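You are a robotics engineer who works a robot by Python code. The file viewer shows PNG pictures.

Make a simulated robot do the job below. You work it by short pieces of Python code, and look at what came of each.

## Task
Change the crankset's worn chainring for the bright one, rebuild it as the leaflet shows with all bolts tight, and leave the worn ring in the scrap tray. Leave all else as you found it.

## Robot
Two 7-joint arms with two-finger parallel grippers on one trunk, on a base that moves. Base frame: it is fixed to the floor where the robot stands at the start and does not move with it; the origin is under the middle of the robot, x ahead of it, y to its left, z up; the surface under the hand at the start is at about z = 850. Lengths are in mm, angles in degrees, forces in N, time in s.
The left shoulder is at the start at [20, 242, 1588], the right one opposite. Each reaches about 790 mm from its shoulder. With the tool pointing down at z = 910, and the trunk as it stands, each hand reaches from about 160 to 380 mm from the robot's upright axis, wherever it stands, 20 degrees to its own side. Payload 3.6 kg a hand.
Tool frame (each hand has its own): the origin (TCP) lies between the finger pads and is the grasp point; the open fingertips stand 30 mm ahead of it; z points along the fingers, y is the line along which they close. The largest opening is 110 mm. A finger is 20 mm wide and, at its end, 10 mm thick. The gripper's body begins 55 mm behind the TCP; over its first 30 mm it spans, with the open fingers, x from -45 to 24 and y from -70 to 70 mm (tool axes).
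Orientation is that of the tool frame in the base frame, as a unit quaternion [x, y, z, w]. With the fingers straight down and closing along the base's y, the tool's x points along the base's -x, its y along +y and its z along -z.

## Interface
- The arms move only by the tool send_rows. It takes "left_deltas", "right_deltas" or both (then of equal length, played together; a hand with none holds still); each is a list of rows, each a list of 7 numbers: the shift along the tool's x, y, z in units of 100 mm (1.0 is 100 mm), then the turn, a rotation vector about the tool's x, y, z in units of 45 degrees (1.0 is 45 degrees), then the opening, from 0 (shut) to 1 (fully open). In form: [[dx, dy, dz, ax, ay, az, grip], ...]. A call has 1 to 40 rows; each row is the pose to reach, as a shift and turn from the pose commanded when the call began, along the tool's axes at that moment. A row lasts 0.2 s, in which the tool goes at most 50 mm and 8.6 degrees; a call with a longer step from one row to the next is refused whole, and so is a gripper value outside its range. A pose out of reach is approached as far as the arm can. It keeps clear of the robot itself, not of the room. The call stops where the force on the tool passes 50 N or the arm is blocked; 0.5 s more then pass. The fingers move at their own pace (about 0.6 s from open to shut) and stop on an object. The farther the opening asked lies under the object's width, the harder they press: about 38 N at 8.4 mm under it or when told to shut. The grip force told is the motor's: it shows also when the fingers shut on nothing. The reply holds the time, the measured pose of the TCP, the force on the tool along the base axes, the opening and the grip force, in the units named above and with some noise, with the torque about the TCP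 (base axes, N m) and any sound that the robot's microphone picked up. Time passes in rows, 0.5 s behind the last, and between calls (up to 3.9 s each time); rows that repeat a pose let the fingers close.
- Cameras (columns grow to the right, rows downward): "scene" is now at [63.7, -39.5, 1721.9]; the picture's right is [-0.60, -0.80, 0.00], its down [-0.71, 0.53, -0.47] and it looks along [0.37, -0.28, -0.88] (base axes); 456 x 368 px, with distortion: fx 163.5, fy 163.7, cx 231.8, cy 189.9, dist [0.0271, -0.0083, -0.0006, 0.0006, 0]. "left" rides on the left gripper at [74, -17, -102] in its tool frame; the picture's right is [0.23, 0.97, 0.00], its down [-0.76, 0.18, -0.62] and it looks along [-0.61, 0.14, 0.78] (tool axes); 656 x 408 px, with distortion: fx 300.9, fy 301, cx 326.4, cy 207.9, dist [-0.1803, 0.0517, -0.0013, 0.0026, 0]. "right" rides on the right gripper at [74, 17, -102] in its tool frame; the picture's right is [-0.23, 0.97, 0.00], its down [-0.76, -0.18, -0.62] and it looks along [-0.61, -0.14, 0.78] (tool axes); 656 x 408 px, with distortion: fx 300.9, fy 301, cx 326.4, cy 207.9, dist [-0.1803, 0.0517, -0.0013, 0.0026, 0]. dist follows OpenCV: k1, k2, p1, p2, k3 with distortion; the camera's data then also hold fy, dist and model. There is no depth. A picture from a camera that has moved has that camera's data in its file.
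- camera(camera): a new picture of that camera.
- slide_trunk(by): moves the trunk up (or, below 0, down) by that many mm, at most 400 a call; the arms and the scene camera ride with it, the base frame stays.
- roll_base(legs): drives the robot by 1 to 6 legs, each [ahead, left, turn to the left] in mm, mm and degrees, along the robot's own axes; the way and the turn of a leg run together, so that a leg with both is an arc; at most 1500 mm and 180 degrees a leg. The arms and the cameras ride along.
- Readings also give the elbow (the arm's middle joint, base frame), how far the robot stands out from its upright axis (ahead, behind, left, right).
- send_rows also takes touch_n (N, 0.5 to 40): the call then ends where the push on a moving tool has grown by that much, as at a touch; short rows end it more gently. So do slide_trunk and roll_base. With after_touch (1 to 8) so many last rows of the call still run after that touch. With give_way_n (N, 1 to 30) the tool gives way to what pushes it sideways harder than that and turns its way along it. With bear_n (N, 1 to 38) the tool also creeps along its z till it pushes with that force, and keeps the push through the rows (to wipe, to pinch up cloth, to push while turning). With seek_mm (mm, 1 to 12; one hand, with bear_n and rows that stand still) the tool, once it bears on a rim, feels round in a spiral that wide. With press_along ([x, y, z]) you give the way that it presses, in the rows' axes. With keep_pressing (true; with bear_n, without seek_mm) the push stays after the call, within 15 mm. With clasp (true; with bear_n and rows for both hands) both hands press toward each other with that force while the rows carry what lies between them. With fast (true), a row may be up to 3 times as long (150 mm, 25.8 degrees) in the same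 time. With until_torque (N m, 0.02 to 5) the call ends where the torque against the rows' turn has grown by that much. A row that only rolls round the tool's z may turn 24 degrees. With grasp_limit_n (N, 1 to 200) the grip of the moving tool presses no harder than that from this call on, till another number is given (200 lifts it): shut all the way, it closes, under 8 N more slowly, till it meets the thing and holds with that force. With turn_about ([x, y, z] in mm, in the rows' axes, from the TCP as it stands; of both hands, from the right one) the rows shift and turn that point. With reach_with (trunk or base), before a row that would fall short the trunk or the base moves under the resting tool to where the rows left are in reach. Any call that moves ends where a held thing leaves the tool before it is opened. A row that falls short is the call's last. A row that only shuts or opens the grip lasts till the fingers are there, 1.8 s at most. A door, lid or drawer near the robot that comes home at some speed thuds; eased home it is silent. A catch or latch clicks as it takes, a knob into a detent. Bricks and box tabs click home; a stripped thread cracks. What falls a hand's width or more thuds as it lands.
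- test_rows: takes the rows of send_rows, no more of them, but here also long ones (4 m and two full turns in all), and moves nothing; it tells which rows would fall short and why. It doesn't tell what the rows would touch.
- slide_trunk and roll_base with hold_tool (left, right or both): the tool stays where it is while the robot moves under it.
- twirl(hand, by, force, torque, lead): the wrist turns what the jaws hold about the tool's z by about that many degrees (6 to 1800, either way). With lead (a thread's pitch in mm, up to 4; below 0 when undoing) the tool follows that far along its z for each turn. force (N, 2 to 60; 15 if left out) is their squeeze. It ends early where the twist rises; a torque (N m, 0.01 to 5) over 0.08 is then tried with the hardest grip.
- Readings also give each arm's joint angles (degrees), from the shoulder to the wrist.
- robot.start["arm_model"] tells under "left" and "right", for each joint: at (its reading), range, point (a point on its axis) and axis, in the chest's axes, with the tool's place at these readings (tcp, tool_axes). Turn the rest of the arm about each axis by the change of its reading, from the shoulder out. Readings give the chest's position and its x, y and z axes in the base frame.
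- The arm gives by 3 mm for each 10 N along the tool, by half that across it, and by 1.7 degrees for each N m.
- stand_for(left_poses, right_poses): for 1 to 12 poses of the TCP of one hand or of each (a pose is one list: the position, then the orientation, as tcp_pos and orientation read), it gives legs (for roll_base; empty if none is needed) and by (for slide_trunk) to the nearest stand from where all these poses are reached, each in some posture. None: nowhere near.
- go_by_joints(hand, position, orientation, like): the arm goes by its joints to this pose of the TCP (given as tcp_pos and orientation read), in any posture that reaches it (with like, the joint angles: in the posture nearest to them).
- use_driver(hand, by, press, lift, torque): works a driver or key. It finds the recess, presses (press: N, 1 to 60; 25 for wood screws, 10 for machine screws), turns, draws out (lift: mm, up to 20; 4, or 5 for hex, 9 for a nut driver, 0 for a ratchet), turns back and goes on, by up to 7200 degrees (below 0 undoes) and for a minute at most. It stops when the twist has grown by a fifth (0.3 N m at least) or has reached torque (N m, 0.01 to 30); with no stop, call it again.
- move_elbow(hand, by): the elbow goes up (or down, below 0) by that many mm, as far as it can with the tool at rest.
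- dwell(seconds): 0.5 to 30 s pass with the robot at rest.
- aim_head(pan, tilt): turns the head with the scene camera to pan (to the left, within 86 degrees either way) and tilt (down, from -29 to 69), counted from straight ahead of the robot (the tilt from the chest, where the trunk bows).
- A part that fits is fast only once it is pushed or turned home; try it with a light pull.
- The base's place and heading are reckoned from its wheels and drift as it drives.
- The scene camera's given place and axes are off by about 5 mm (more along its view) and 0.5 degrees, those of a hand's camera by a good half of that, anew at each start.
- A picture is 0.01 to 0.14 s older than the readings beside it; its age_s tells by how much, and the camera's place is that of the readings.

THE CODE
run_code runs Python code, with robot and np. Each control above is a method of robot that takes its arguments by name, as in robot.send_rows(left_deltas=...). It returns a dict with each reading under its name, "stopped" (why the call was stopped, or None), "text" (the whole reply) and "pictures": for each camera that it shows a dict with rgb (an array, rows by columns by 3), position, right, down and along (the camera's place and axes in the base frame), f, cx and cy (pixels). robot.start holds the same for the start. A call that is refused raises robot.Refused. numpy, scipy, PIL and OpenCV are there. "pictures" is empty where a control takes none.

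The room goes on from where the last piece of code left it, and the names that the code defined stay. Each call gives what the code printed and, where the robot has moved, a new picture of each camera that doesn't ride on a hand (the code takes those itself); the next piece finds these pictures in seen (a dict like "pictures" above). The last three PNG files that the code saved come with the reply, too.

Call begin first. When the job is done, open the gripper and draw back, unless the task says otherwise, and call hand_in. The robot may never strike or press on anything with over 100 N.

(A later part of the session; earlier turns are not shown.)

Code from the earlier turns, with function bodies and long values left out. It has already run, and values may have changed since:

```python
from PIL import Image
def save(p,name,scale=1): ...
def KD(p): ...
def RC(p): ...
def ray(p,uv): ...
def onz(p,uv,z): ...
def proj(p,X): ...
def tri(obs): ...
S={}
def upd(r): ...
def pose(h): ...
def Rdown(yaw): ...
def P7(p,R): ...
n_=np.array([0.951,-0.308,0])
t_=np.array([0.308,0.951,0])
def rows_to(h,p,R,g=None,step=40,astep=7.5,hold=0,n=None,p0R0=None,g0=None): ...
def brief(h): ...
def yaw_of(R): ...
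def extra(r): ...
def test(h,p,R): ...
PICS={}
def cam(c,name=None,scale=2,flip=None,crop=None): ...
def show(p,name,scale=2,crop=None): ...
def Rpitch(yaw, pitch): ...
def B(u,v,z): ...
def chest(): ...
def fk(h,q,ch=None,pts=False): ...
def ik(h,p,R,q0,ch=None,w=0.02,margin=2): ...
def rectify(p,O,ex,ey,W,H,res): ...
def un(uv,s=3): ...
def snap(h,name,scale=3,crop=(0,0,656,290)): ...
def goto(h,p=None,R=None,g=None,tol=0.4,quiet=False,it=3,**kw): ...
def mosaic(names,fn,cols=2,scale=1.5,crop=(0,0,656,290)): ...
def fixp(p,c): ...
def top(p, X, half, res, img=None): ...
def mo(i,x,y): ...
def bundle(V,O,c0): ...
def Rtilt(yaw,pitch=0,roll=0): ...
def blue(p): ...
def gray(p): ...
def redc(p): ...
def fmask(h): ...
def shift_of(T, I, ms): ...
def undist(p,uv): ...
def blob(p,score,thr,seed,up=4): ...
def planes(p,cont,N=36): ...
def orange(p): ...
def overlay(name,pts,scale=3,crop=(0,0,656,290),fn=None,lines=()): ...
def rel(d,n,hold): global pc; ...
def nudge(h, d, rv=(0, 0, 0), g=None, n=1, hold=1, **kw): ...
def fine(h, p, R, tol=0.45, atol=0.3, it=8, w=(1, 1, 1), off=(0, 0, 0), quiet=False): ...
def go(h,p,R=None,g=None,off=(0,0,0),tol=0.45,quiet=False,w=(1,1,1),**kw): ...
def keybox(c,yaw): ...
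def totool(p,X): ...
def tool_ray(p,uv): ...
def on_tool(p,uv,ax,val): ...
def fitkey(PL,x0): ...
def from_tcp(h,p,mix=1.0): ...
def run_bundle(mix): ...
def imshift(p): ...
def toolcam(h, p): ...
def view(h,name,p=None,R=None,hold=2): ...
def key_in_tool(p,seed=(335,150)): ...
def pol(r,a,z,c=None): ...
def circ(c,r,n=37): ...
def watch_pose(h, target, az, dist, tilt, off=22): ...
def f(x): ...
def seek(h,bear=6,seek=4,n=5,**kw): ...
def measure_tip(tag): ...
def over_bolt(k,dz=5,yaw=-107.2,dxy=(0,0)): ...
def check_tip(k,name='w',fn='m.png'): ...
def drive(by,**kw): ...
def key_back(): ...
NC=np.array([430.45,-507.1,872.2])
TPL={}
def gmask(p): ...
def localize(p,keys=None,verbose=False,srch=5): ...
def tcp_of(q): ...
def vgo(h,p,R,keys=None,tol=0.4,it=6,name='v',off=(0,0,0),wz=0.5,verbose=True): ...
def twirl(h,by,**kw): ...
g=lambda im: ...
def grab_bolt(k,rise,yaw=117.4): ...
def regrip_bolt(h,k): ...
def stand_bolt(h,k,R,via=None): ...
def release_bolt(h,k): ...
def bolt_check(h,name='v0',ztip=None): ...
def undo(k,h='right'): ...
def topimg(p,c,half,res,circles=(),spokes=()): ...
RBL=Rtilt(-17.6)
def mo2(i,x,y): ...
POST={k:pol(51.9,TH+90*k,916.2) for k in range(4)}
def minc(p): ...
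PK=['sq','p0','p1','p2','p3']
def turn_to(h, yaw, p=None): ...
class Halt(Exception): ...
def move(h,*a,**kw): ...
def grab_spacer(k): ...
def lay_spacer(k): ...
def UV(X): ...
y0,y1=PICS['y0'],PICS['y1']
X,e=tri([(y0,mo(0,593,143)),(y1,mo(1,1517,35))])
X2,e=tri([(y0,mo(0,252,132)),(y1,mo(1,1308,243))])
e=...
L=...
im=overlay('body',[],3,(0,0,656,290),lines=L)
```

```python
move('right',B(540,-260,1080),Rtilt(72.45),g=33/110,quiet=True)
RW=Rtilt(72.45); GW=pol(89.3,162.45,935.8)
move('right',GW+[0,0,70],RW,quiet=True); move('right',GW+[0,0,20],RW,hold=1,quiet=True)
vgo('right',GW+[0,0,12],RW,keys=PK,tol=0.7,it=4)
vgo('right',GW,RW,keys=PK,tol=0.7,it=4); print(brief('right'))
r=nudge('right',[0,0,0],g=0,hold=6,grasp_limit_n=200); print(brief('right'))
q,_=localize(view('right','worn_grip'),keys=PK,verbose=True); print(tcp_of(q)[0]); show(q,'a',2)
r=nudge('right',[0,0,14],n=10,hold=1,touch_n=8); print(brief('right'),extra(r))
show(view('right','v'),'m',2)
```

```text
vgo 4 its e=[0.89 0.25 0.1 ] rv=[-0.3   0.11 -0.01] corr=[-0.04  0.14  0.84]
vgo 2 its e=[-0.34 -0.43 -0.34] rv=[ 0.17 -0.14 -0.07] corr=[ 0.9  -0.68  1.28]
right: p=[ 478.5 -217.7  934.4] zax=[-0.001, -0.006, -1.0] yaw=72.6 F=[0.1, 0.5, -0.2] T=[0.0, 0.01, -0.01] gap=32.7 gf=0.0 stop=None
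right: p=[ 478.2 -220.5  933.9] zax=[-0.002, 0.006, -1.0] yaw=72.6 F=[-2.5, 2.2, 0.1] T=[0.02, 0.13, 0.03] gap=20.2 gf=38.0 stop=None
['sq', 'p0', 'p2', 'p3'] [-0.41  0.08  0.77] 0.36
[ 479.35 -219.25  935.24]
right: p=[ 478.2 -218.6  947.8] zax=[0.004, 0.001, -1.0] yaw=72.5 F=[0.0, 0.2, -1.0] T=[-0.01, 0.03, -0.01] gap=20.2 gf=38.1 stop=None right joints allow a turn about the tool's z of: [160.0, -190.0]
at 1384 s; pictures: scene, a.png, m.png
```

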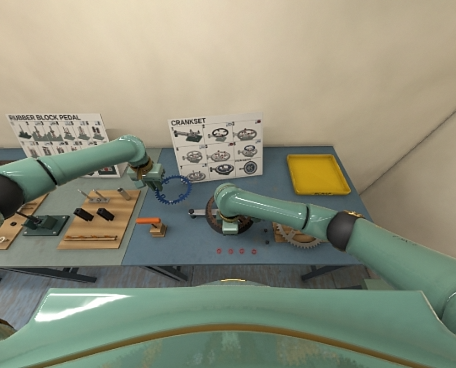

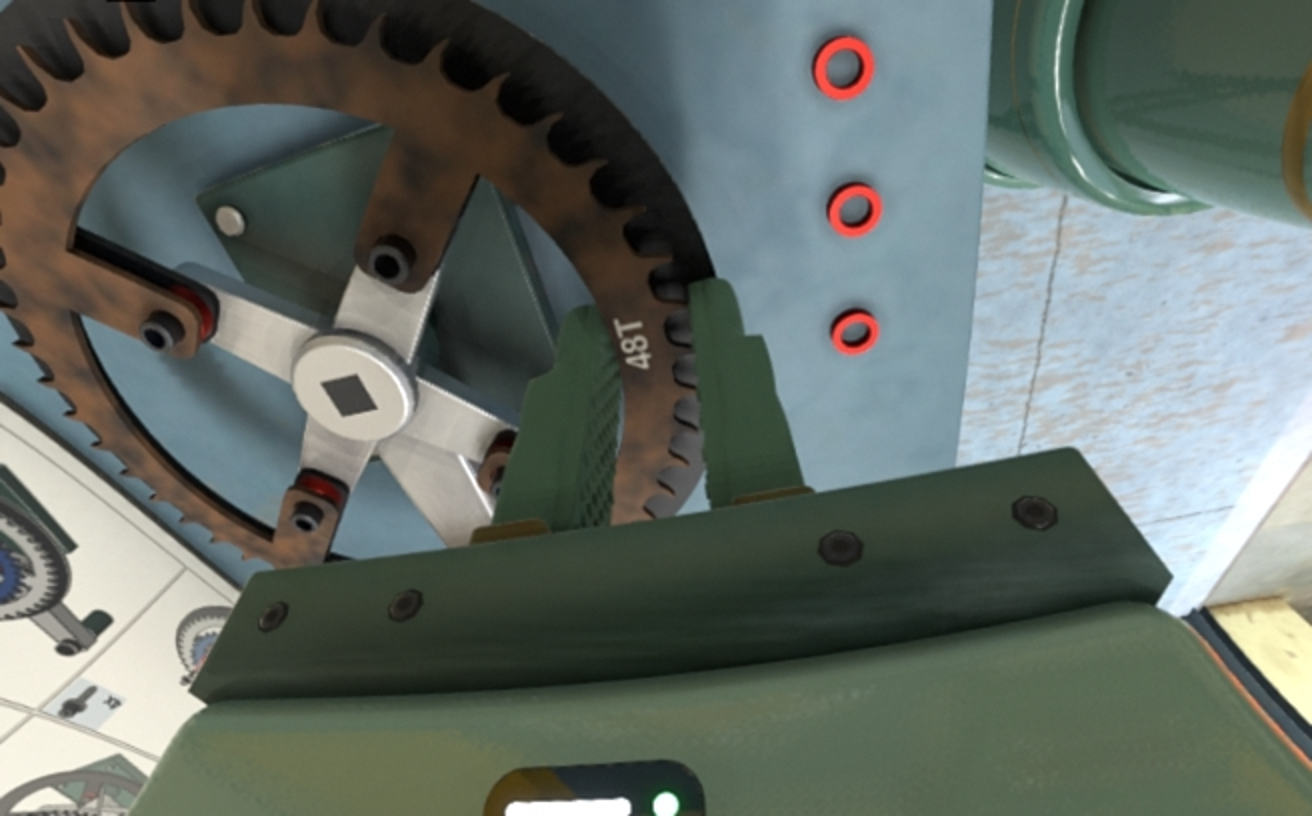

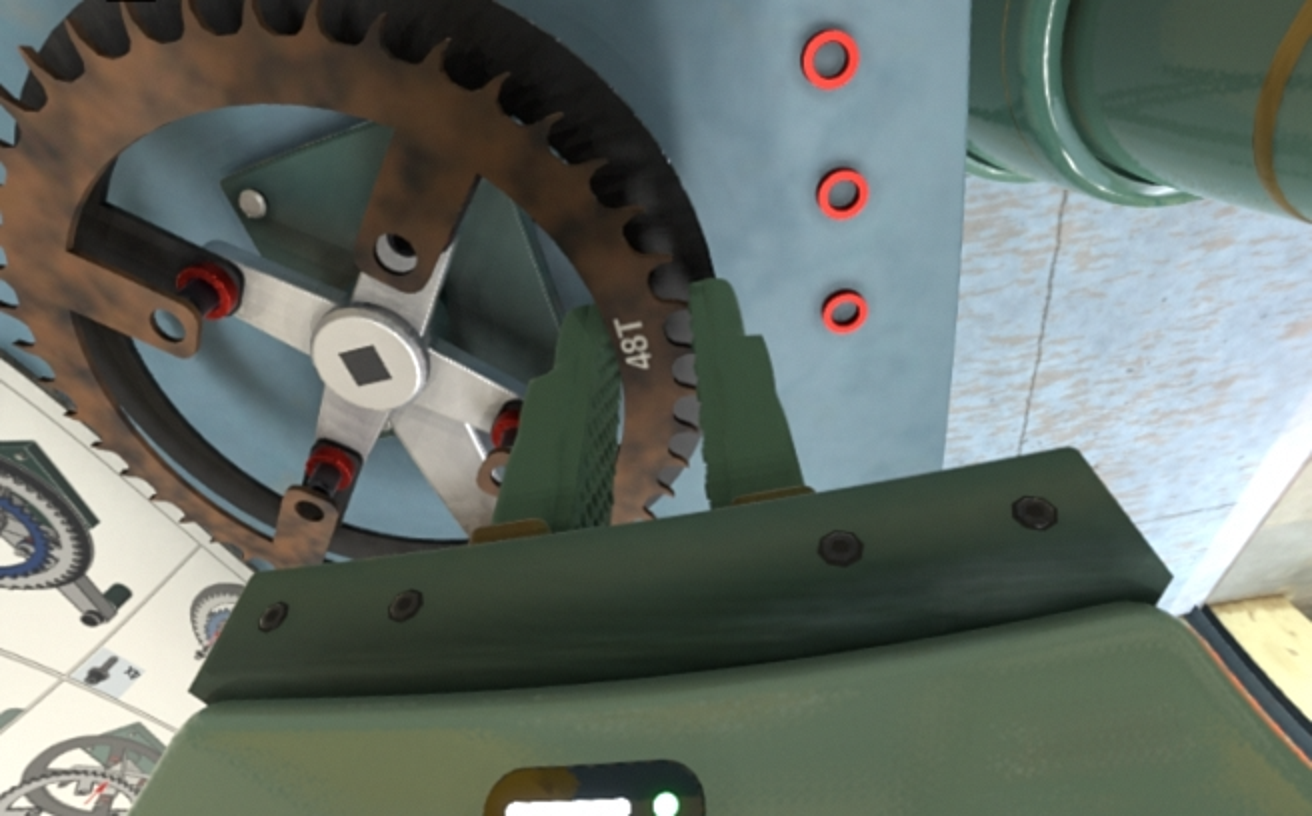

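```python
nudge('right',[0,0,35],n=4,hold=0)
move('right',B(560,-250,985),RW,step=20,quiet=True)
move('right',B(660,-400,975),Rtilt(35),step=20,astep=5,quiet=True)
move('left',B(680,245,1030),RBL,step=20,quiet=True)
for i in range(2):
    r=upd(robot.slide_trunk(by=-100,hold_tool='both',touch_n=10)); print(extra(r),S['stopped'],S['chest position'],UV(np.array(S['left_elbow'])),UV(np.array(S['right_elbow'])),pose('left')[0],pose('right')[0])
    if r['stopped']: break
TT=B(778,-437,884)
print(test('right',TT+[0,0,70],Rtilt(35)),test('right',TT,Rtilt(35)))
show(view('right','v'),'m',2)
```

```text
None [182.5, -132.8, 1280.3] [ 439.36  404.77 1245.5 ] [ 411.98 -543.36 1159.9 ] [ 723.3   21.1 1032.6] [ 506.4 -583.6  977.2]
 None [207.2, -142.5, 1181.3] [ 449.46  417.71 1190.  ] [ 432.51 -567.18 1109.9 ] [ 723.4   21.  1032.6] [ 506.1 -583.4  977.4]
every row is in reach every row is in reach
at 1404 s; pictures: scene, m.png
```

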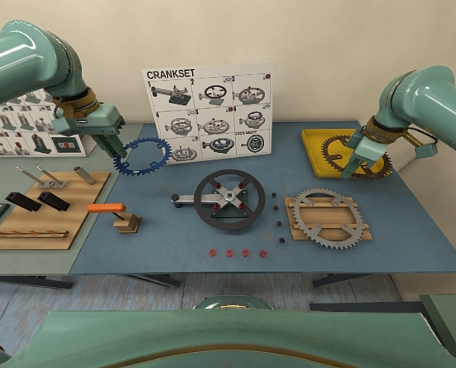

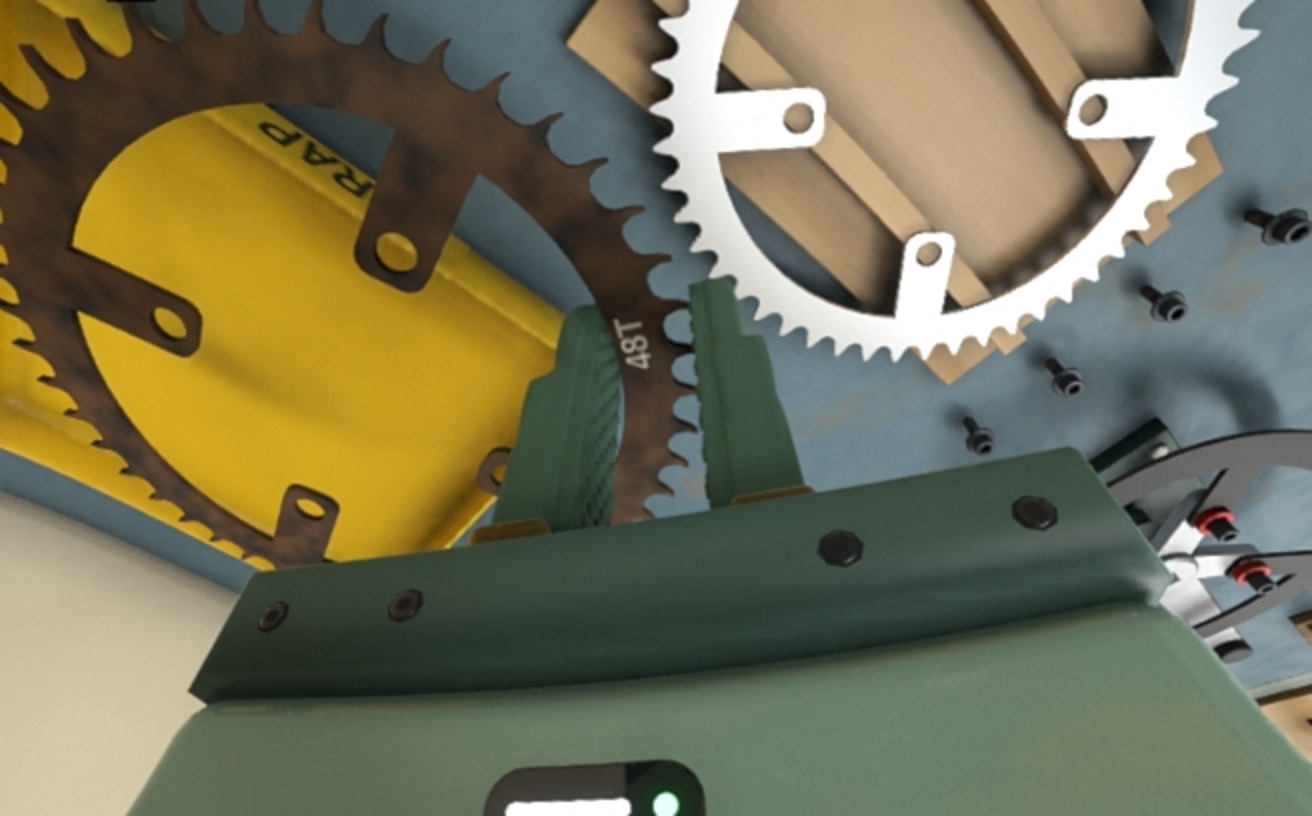

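```python
move('right',TT+[0,0,50],Rtilt(35),step=15,hold=1)
p=view('right','v'); tp,tR=pose('right'); rc=tp+tR.apply([0,-89.3,26]); print(UV(rc))
overlay('v',[],3,(0,0,656,290),'m.png',lines=[circ([rc[0],rc[1],880],100.5,73)]);
sc=cam('scene'); PICS['sc']=sc; overlay('sc',[],8,(285,110,425,200),'a.png',lines=[circ([rc[0],rc[1],880],100.5,73)]);
```

```text
right: p=[ 606.  -656.1  933.7] zax=[0.001, 0.003, -1.0] yaw=34.9 F=[0.0, 0.6, -0.6] T=[0.03, 0.07, 0.0] gap=20.2 gf=37.9 stop=None right joints allow a turn about the tool's z of: [170.0, -180.0]
[ 849.56 -491.13  907.58]
at 1407 s; pictures: scene, m.png, a.png
```

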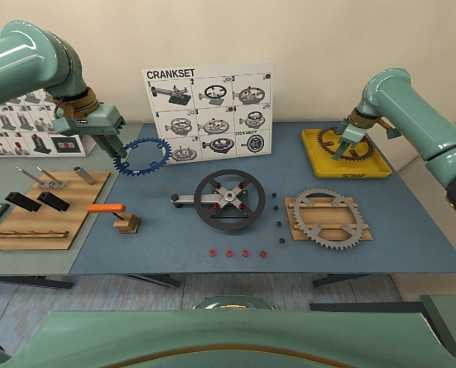

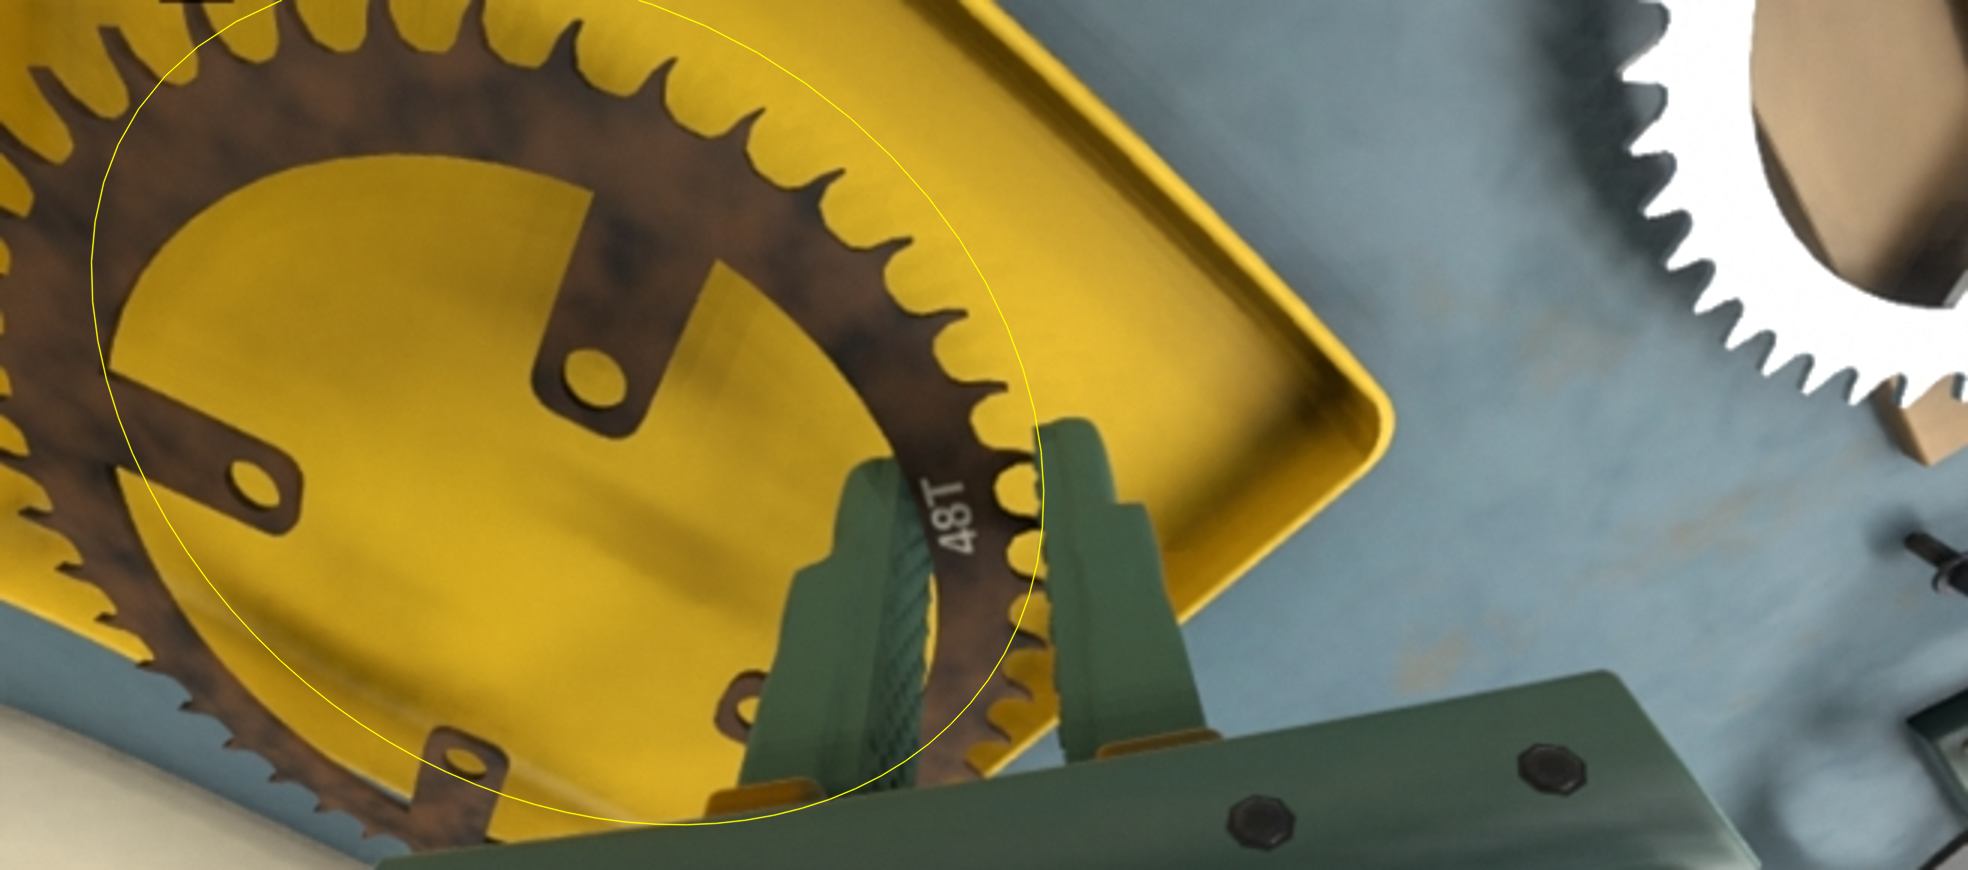

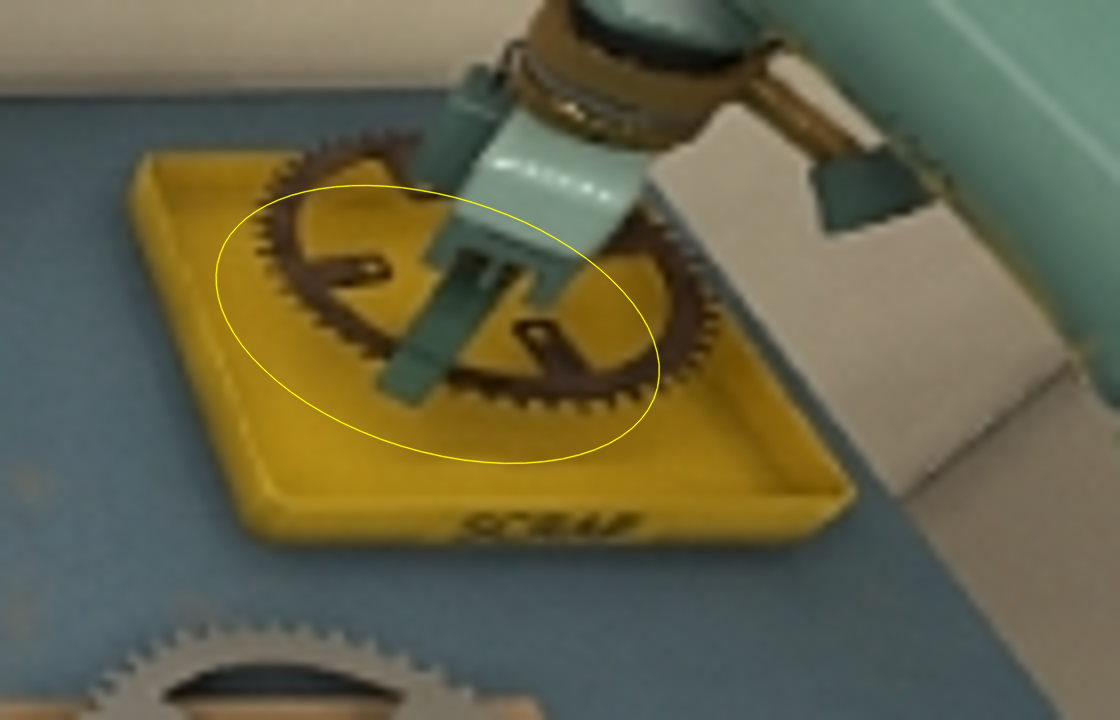

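```python
r=move('right',TT+[0,0,-6],Rtilt(35),step=2,touch_n=2.5)
if pose('right')[0][2]<888:
    r=nudge('right',[0,0,0.5],g=30/110,hold=4); print(brief('right'),extra(r))
    r=nudge('right',[0,0,70],n=10,hold=0); print(brief('right'),extra(r))
    move('right',B(700,-430,1040),Rtilt(10),g=1,quiet=True)
show(view('right','v'),'m',2)
```

```text
right: p=[ 602.4 -656.1  884.5] zax=[-0.001, -0.004, -1.0] yaw=34.9 F=[-0.6, 0.7, -0.6] T=[0.05, 0.03, -0.03] gap=20.2 gf=38.0 stop=stopped in row 27 (right hand): the force on the tool changed by as much as was asked; the commanded pose now lies on the row's line, as far along as the tool got right joints allow a turn about the tool's z of: [170.0, -170.0] | stopped in row 27 (right hand): the force on the tool changed by as much as was asked; the commanded pose now lies on the row's line, as far along as the tool got
right: p=[ 603.5 -654.7  885.9] zax=[-0.001, -0.003, -1.0] yaw=34.9 F=[-0.3, -0.5, 0.0] T=[-0.01, 0.0, -0.02] gap=30.1 gf=0.0 stop=None right joints allow a turn about the tool's z of: [170.0, -170.0]
right: p=[ 604.6 -656.5  954.2] zax=[-0.001, -0.003, -1.0] yaw=34.9 F=[-0.3, -0.8, 0.4] T=[-0.01, 0.03, 0.02] gap=30.1 gf=0.1 stop=None right joints allow a turn about the tool's z of: [170.0, -190.0]
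at 1417 s; pictures: scene, m.png
```

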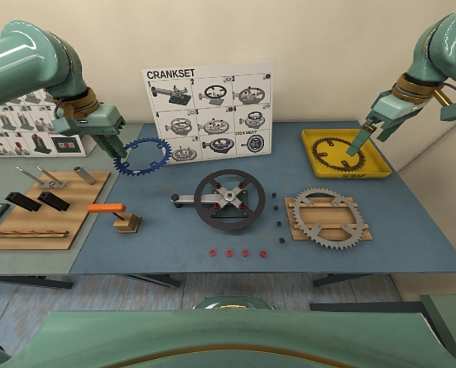

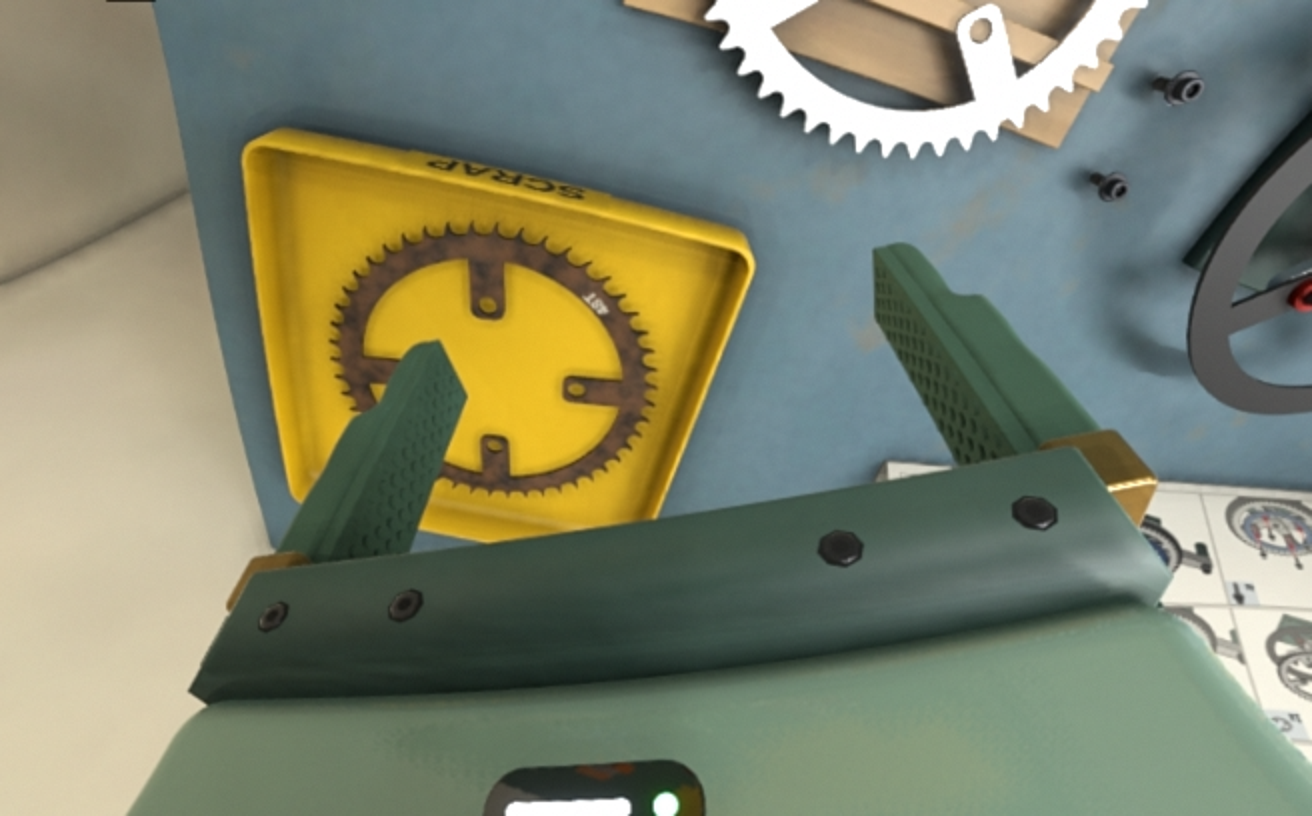

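```python
move('right',B(640,-380,1020),Rtilt(50),quiet=True)
r=upd(robot.slide_trunk(by=185,hold_tool='both')); print(extra(r),S['stopped'],S['chest position'])
move('left',B(680,245,990),RBL,step=20,quiet=True)
p=view('right','n4',NC*[1,1,0]+[-12,-15,1000],Rtilt(72.6))
# hole landmarks on the bright ring
def darkdisc(r_in,half):
    s_=np.arange(-half,half+0.01,0.25); rr=np.hypot(*np.meshgrid(s_,s_)); return (1/(1+np.exp(-(rr-r_in)/0.4))).astype(np.float32)
def bluec(p): return p['rgb'][...,2].astype(np.float32)
TN=27.6
for k in range(4): TPL[f'n{k}']=(pol(51.9,TN+90*k,872.2,NC),bluec,7,darkdisc(5.15,7))
NK=[f'n{k}' for k in range(4)]
q,_=localize(p,keys=NK,verbose=True)
Image.fromarray(topimg(q,NC,112,0.18,[(NC,79.5),(NC,100)]+[(TPL[k][0],5.2) for k in NK],[(pol(50,TN+45+90*k,0,NC),pol(110,TN+45+90*k,0,NC)) for k in range(4)])).save('m.png')
view('left','v'); mosaic(['blue_park','v'],'a.png')
```

```text
None [167.6, -129.2, 1365.0]
['n0', 'n1', 'n2', 'n3'] [ 0.11 -0.44 -0.3 ] 0.11
at 1424 s; pictures: scene, m.png, a.png
```

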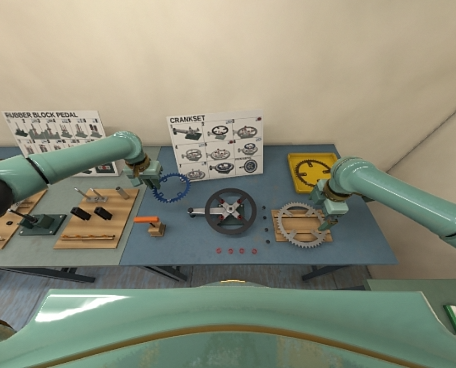

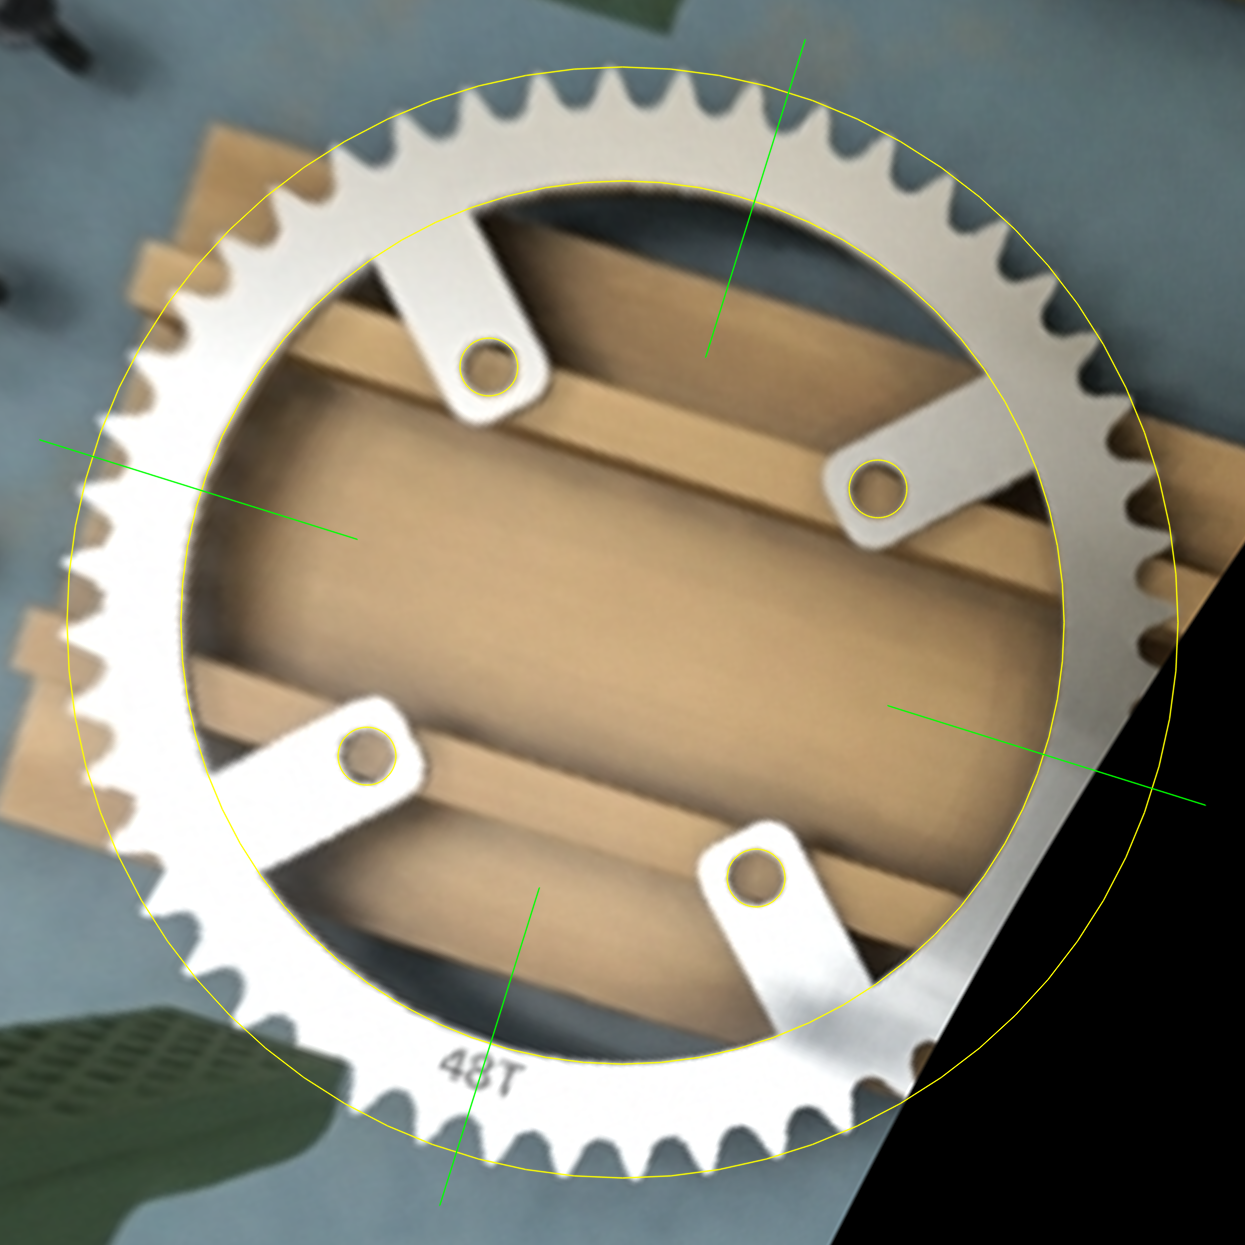

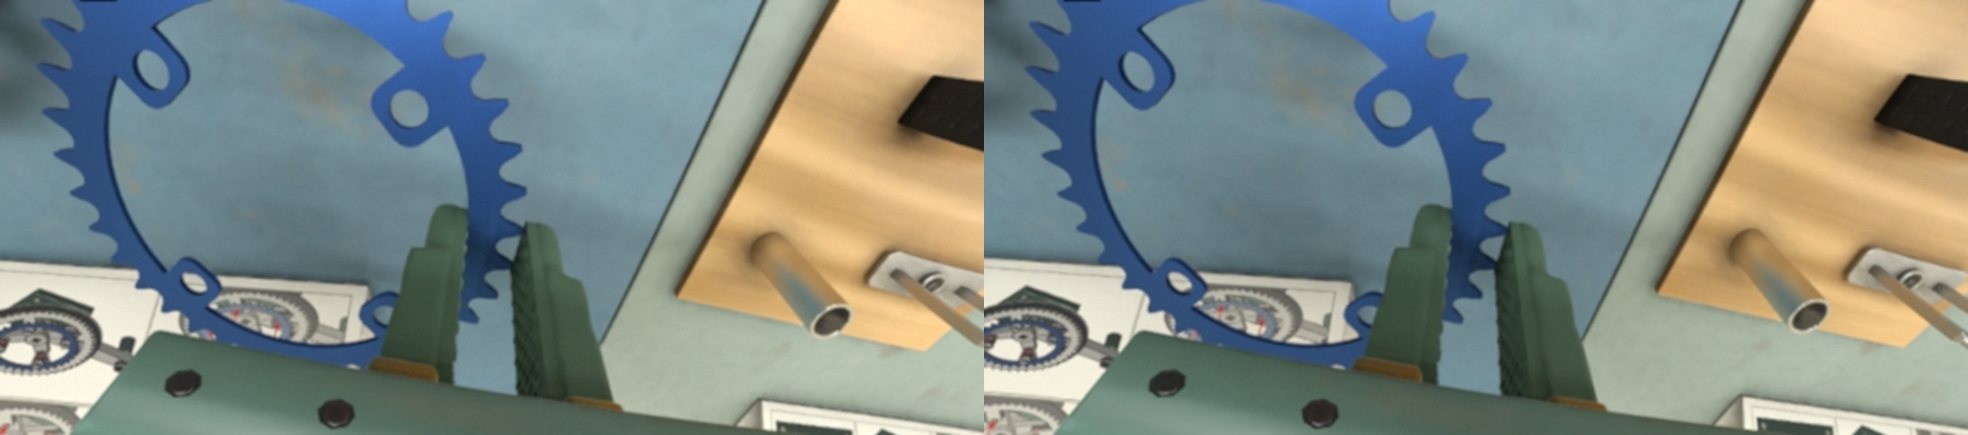

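```python
RN=Rtilt(TN+45); GN=pol(89.5,TN+135,897.2,NC)
move('right',GN+[0,0,70],RN,g=33/110,quiet=True); move('right',GN+[0,0,20],RN,hold=1,quiet=True)
vgo('right',GN+[0,0,12],RN,keys=NK,tol=0.8,it=3)
vgo('right',GN,RN,keys=NK,tol=0.5,it=7,wz=0.7); print(brief('right'))
r=nudge('right',[0,0,0],g=0,hold=6); print(brief('right'))
q,_=localize(view('right','new_grip'),keys=NK,verbose=True); PICS['new_grip']=q; print(tcp_of(q)[0]); show(q,'a',2)
r=nudge('right',[0,0,20],n=10,hold=1,touch_n=8); print(brief('right'),extra(r))
show(view('right','new_held'),'m',2)
```

```text
vgo 3 its e=[-0.98  0.13  0.09] rv=[0.15 0.06 0.04] corr=[0.78 0.36 1.03]
vgo 7 its e=[-0.75  0.29 -0.97] rv=[-0.17  0.15  0.11] corr=[ 0.68 -0.41  0.82]
right: p=[ 344.3 -480.6  897.1] zax=[0.003, 0.002, -1.0] yaw=72.6 F=[1.3, 0.0, -0.6] T=[-0.02, -0.02, -0.01] gap=33.1 gf=0.1 stop=None
right: p=[ 344.8 -481.7  896.2] zax=[0.003, 0.002, -1.0] yaw=72.6 F=[0.4, -0.4, 1.6] T=[-0.04, 0.03, -0.01] gap=20.1 gf=38.2 stop=None
['n0', 'n2', 'n3'] [-0.33  1.    0.06] 0.35
[ 344.98 -479.98  897.17]
right: p=[ 344.4 -482.7  914.7] zax=[-0.002, 0.006, -1.0] yaw=72.6 F=[0.0, 0.3, -0.2] T=[0.02, 0.07, -0.02] gap=20.1 gf=37.5 stop=None right joints allow a turn about the tool's z of: [220.0, -160.0]
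at 1437 s; pictures: scene, a.png, m.png
```

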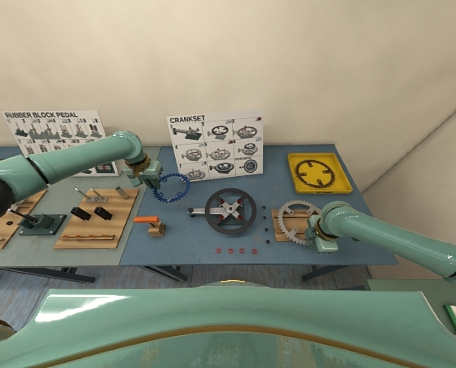

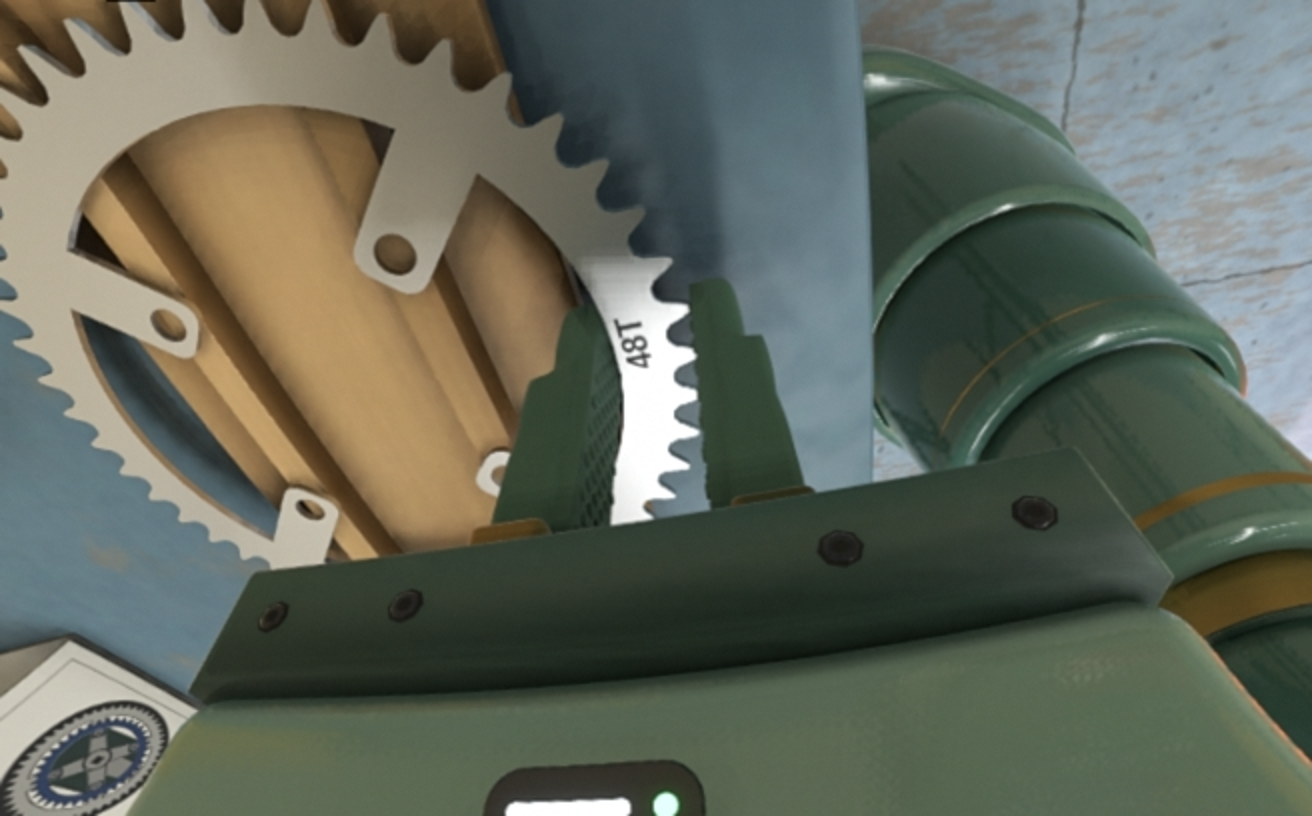

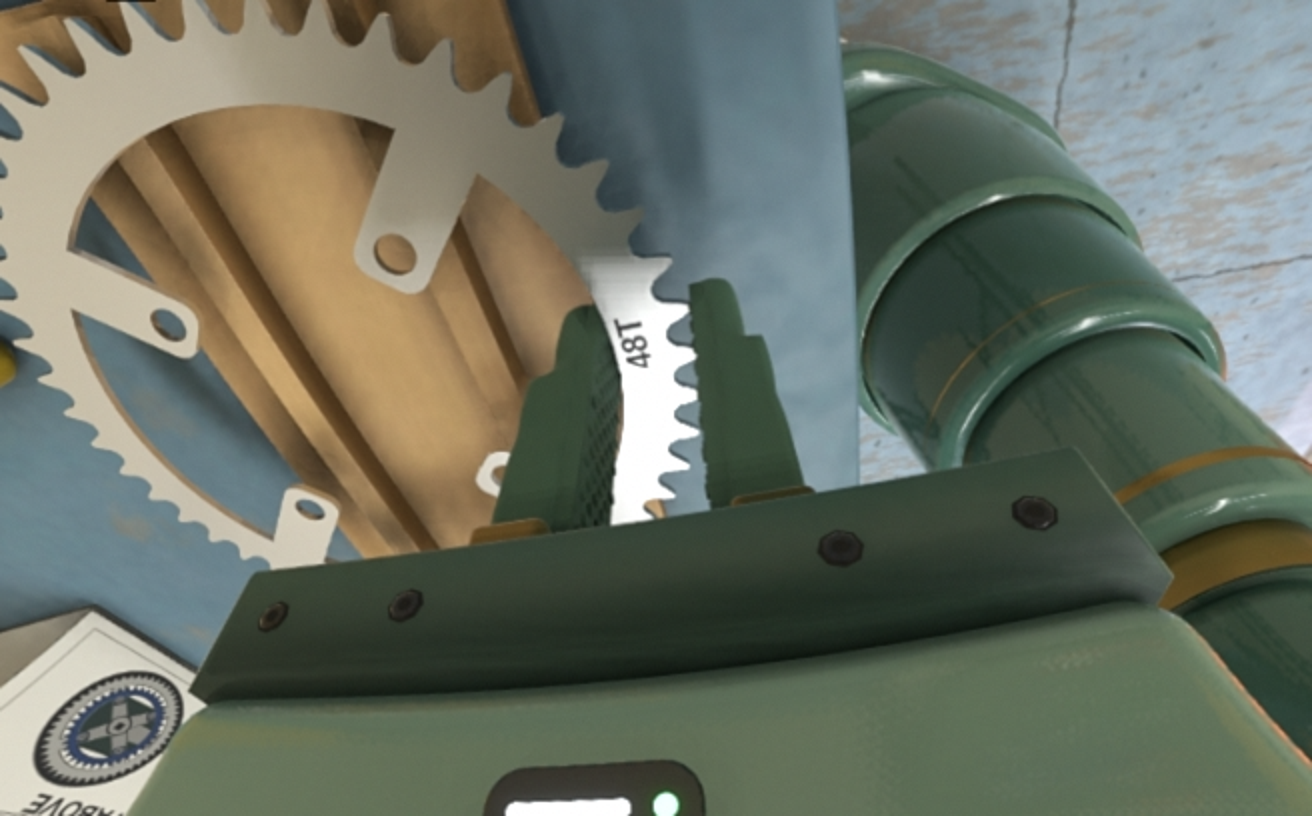

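```python
WT=tcp_of(localize(PICS['worn_grip'],keys=PK)[0]); print(WT[0],yaw_of(WT[1]))
RW=Rtilt(72.5); GW=np.array([479.3,-219.2,935.2])
move('right',pose('right')[0]*[1,1,0]+[0,0,985],RW,step=20,quiet=True)
move('right',GW+[0,0,45],RW,step=20,quiet=True)
move('right',GW+[0,0,18],RW,step=10,hold=1,quiet=True)
vgo('right',GW+[0,0,11.5],RW,keys=['sq'],tol=0.5,it=6)
def holes_fig(name,zring,fn='m.png',ks=(2,3,0),sc=13):
    p=PICS[name]; ims=[]
    for k in ks:
        uv=proj(p,POST[k])[0].round().astype(int)
        ims.append(overlay(name,[],sc,(uv[0]-24,uv[1]-24,uv[0]+24,uv[1]+24),lines=[circ(POST[k],4.5),circ(POST[k]*[1,1,0]+[0,0,zring],5.15)]))
    im=np.hstack(ims); im=(255*(im/255.)**0.7).astype(np.uint8)
    if fn: Image.fromarray(im).save(fn)
    return im
holes_fig('v',tcp_of(PICS['v'])[0][2]-24.7); show(PICS['v'],'a',2)
```

```text
[ 479.35 -219.25  935.24] 72.60043354220304
vgo 5 its e=[ 0.31  0.18 -0.02] rv=[-0.16 -0.09 -0.13] corr=[ 0.96 -0.15  0.71]
at 1445 s; pictures: scene, m.png, a.png
```

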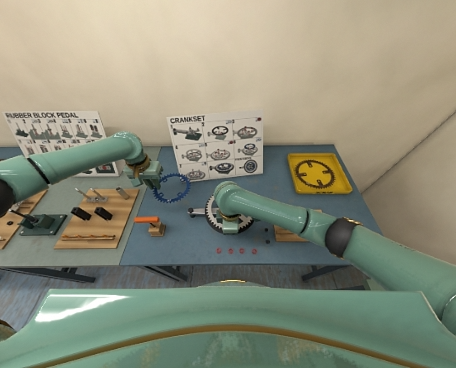

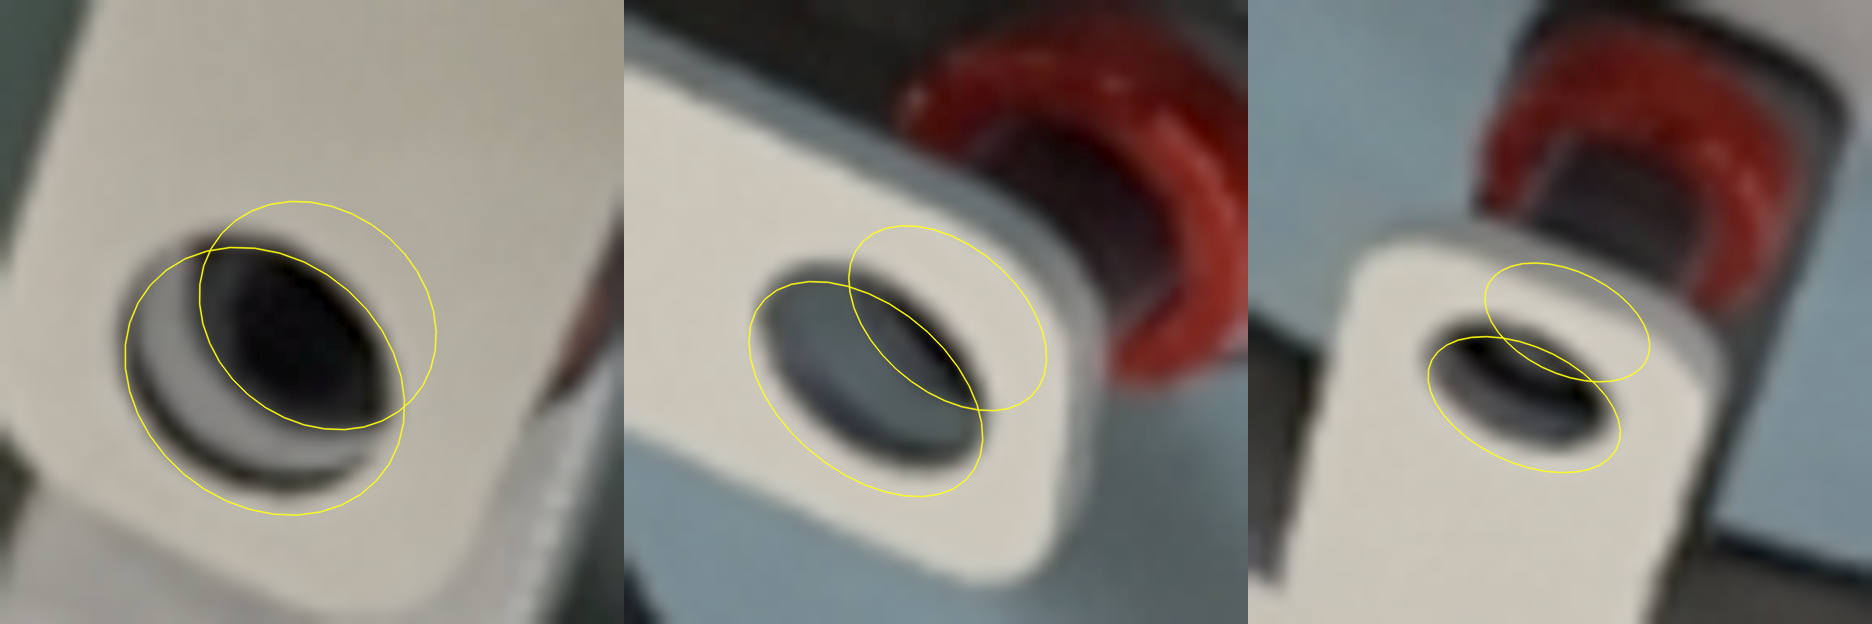

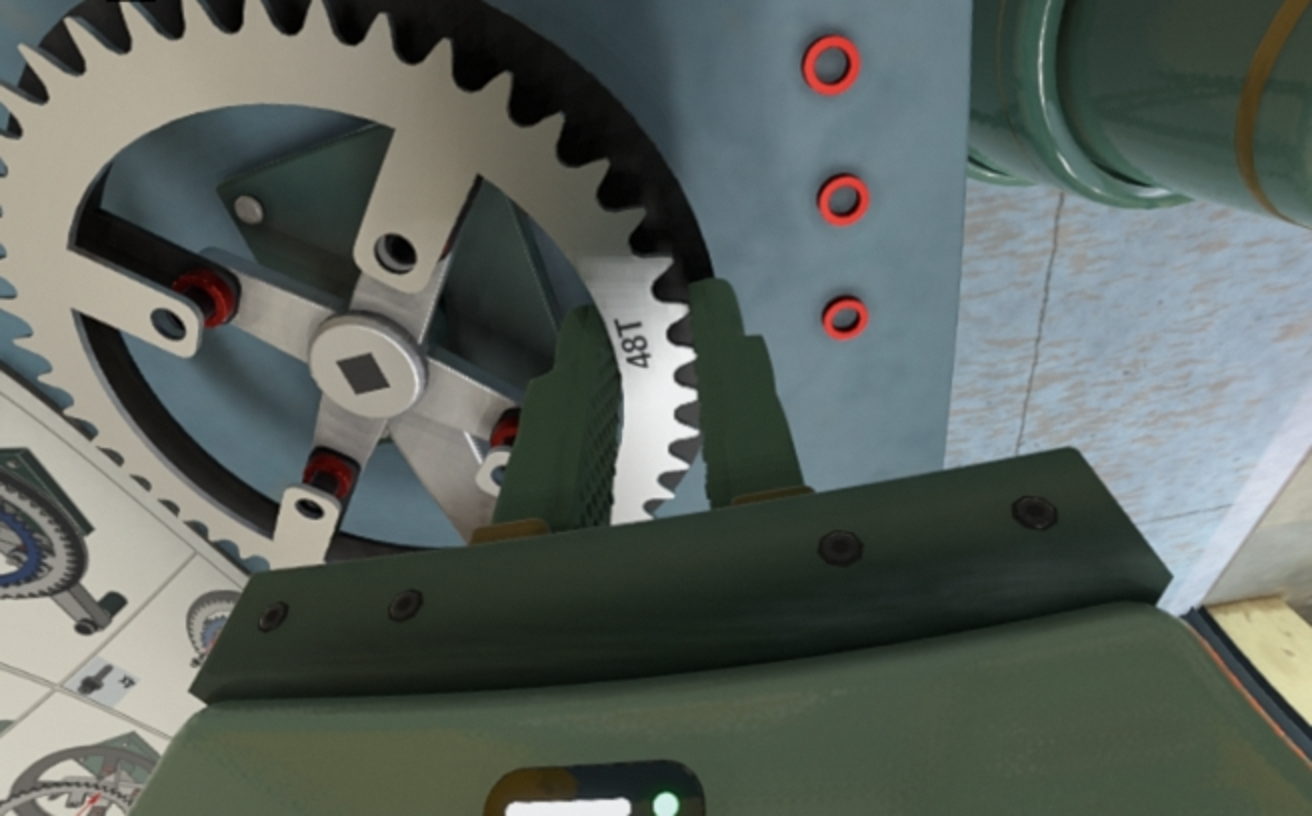

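```python
r=nudge('right',[0,0,-13],n=20,hold=0,touch_n=2); print(brief('right'))
q,_=localize(view('right','v'),keys=['sq'],verbose=True); PICS['v']=q; print(tcp_of(q)[0]-GW)
PICS['wg']=localize(PICS['worn_grip'],keys=['sq'])[0]; print(tcp_of(PICS['wg'])[0]-GW)
Image.fromarray(np.vstack([holes_fig('v',tcp_of(q)[0][2]-24.7,None),holes_fig('wg',tcp_of(PICS['wg'])[0][2]-24.7,None)])).save('m.png')
```

```text
right: p=[ 478.5 -222.1  942.4] zax=[0.002, 0.001, -1.0] yaw=72.6 F=[0.3, 0.1, -1.0] T=[-0.01, 0.05, -0.02] gap=20.1 gf=37.7 stop=stopped in row 6 (right hand): the force on the tool changed by as much as was asked; the commanded pose now lies on the row's line, as far along as the tool got
['sq'] [0.39 0.74 0.58] 0.07
[ 0.27 -0.93  9.19]
[ 0.72  0.19 -0.38]
at 1447 s; pictures: scene, m.png
```

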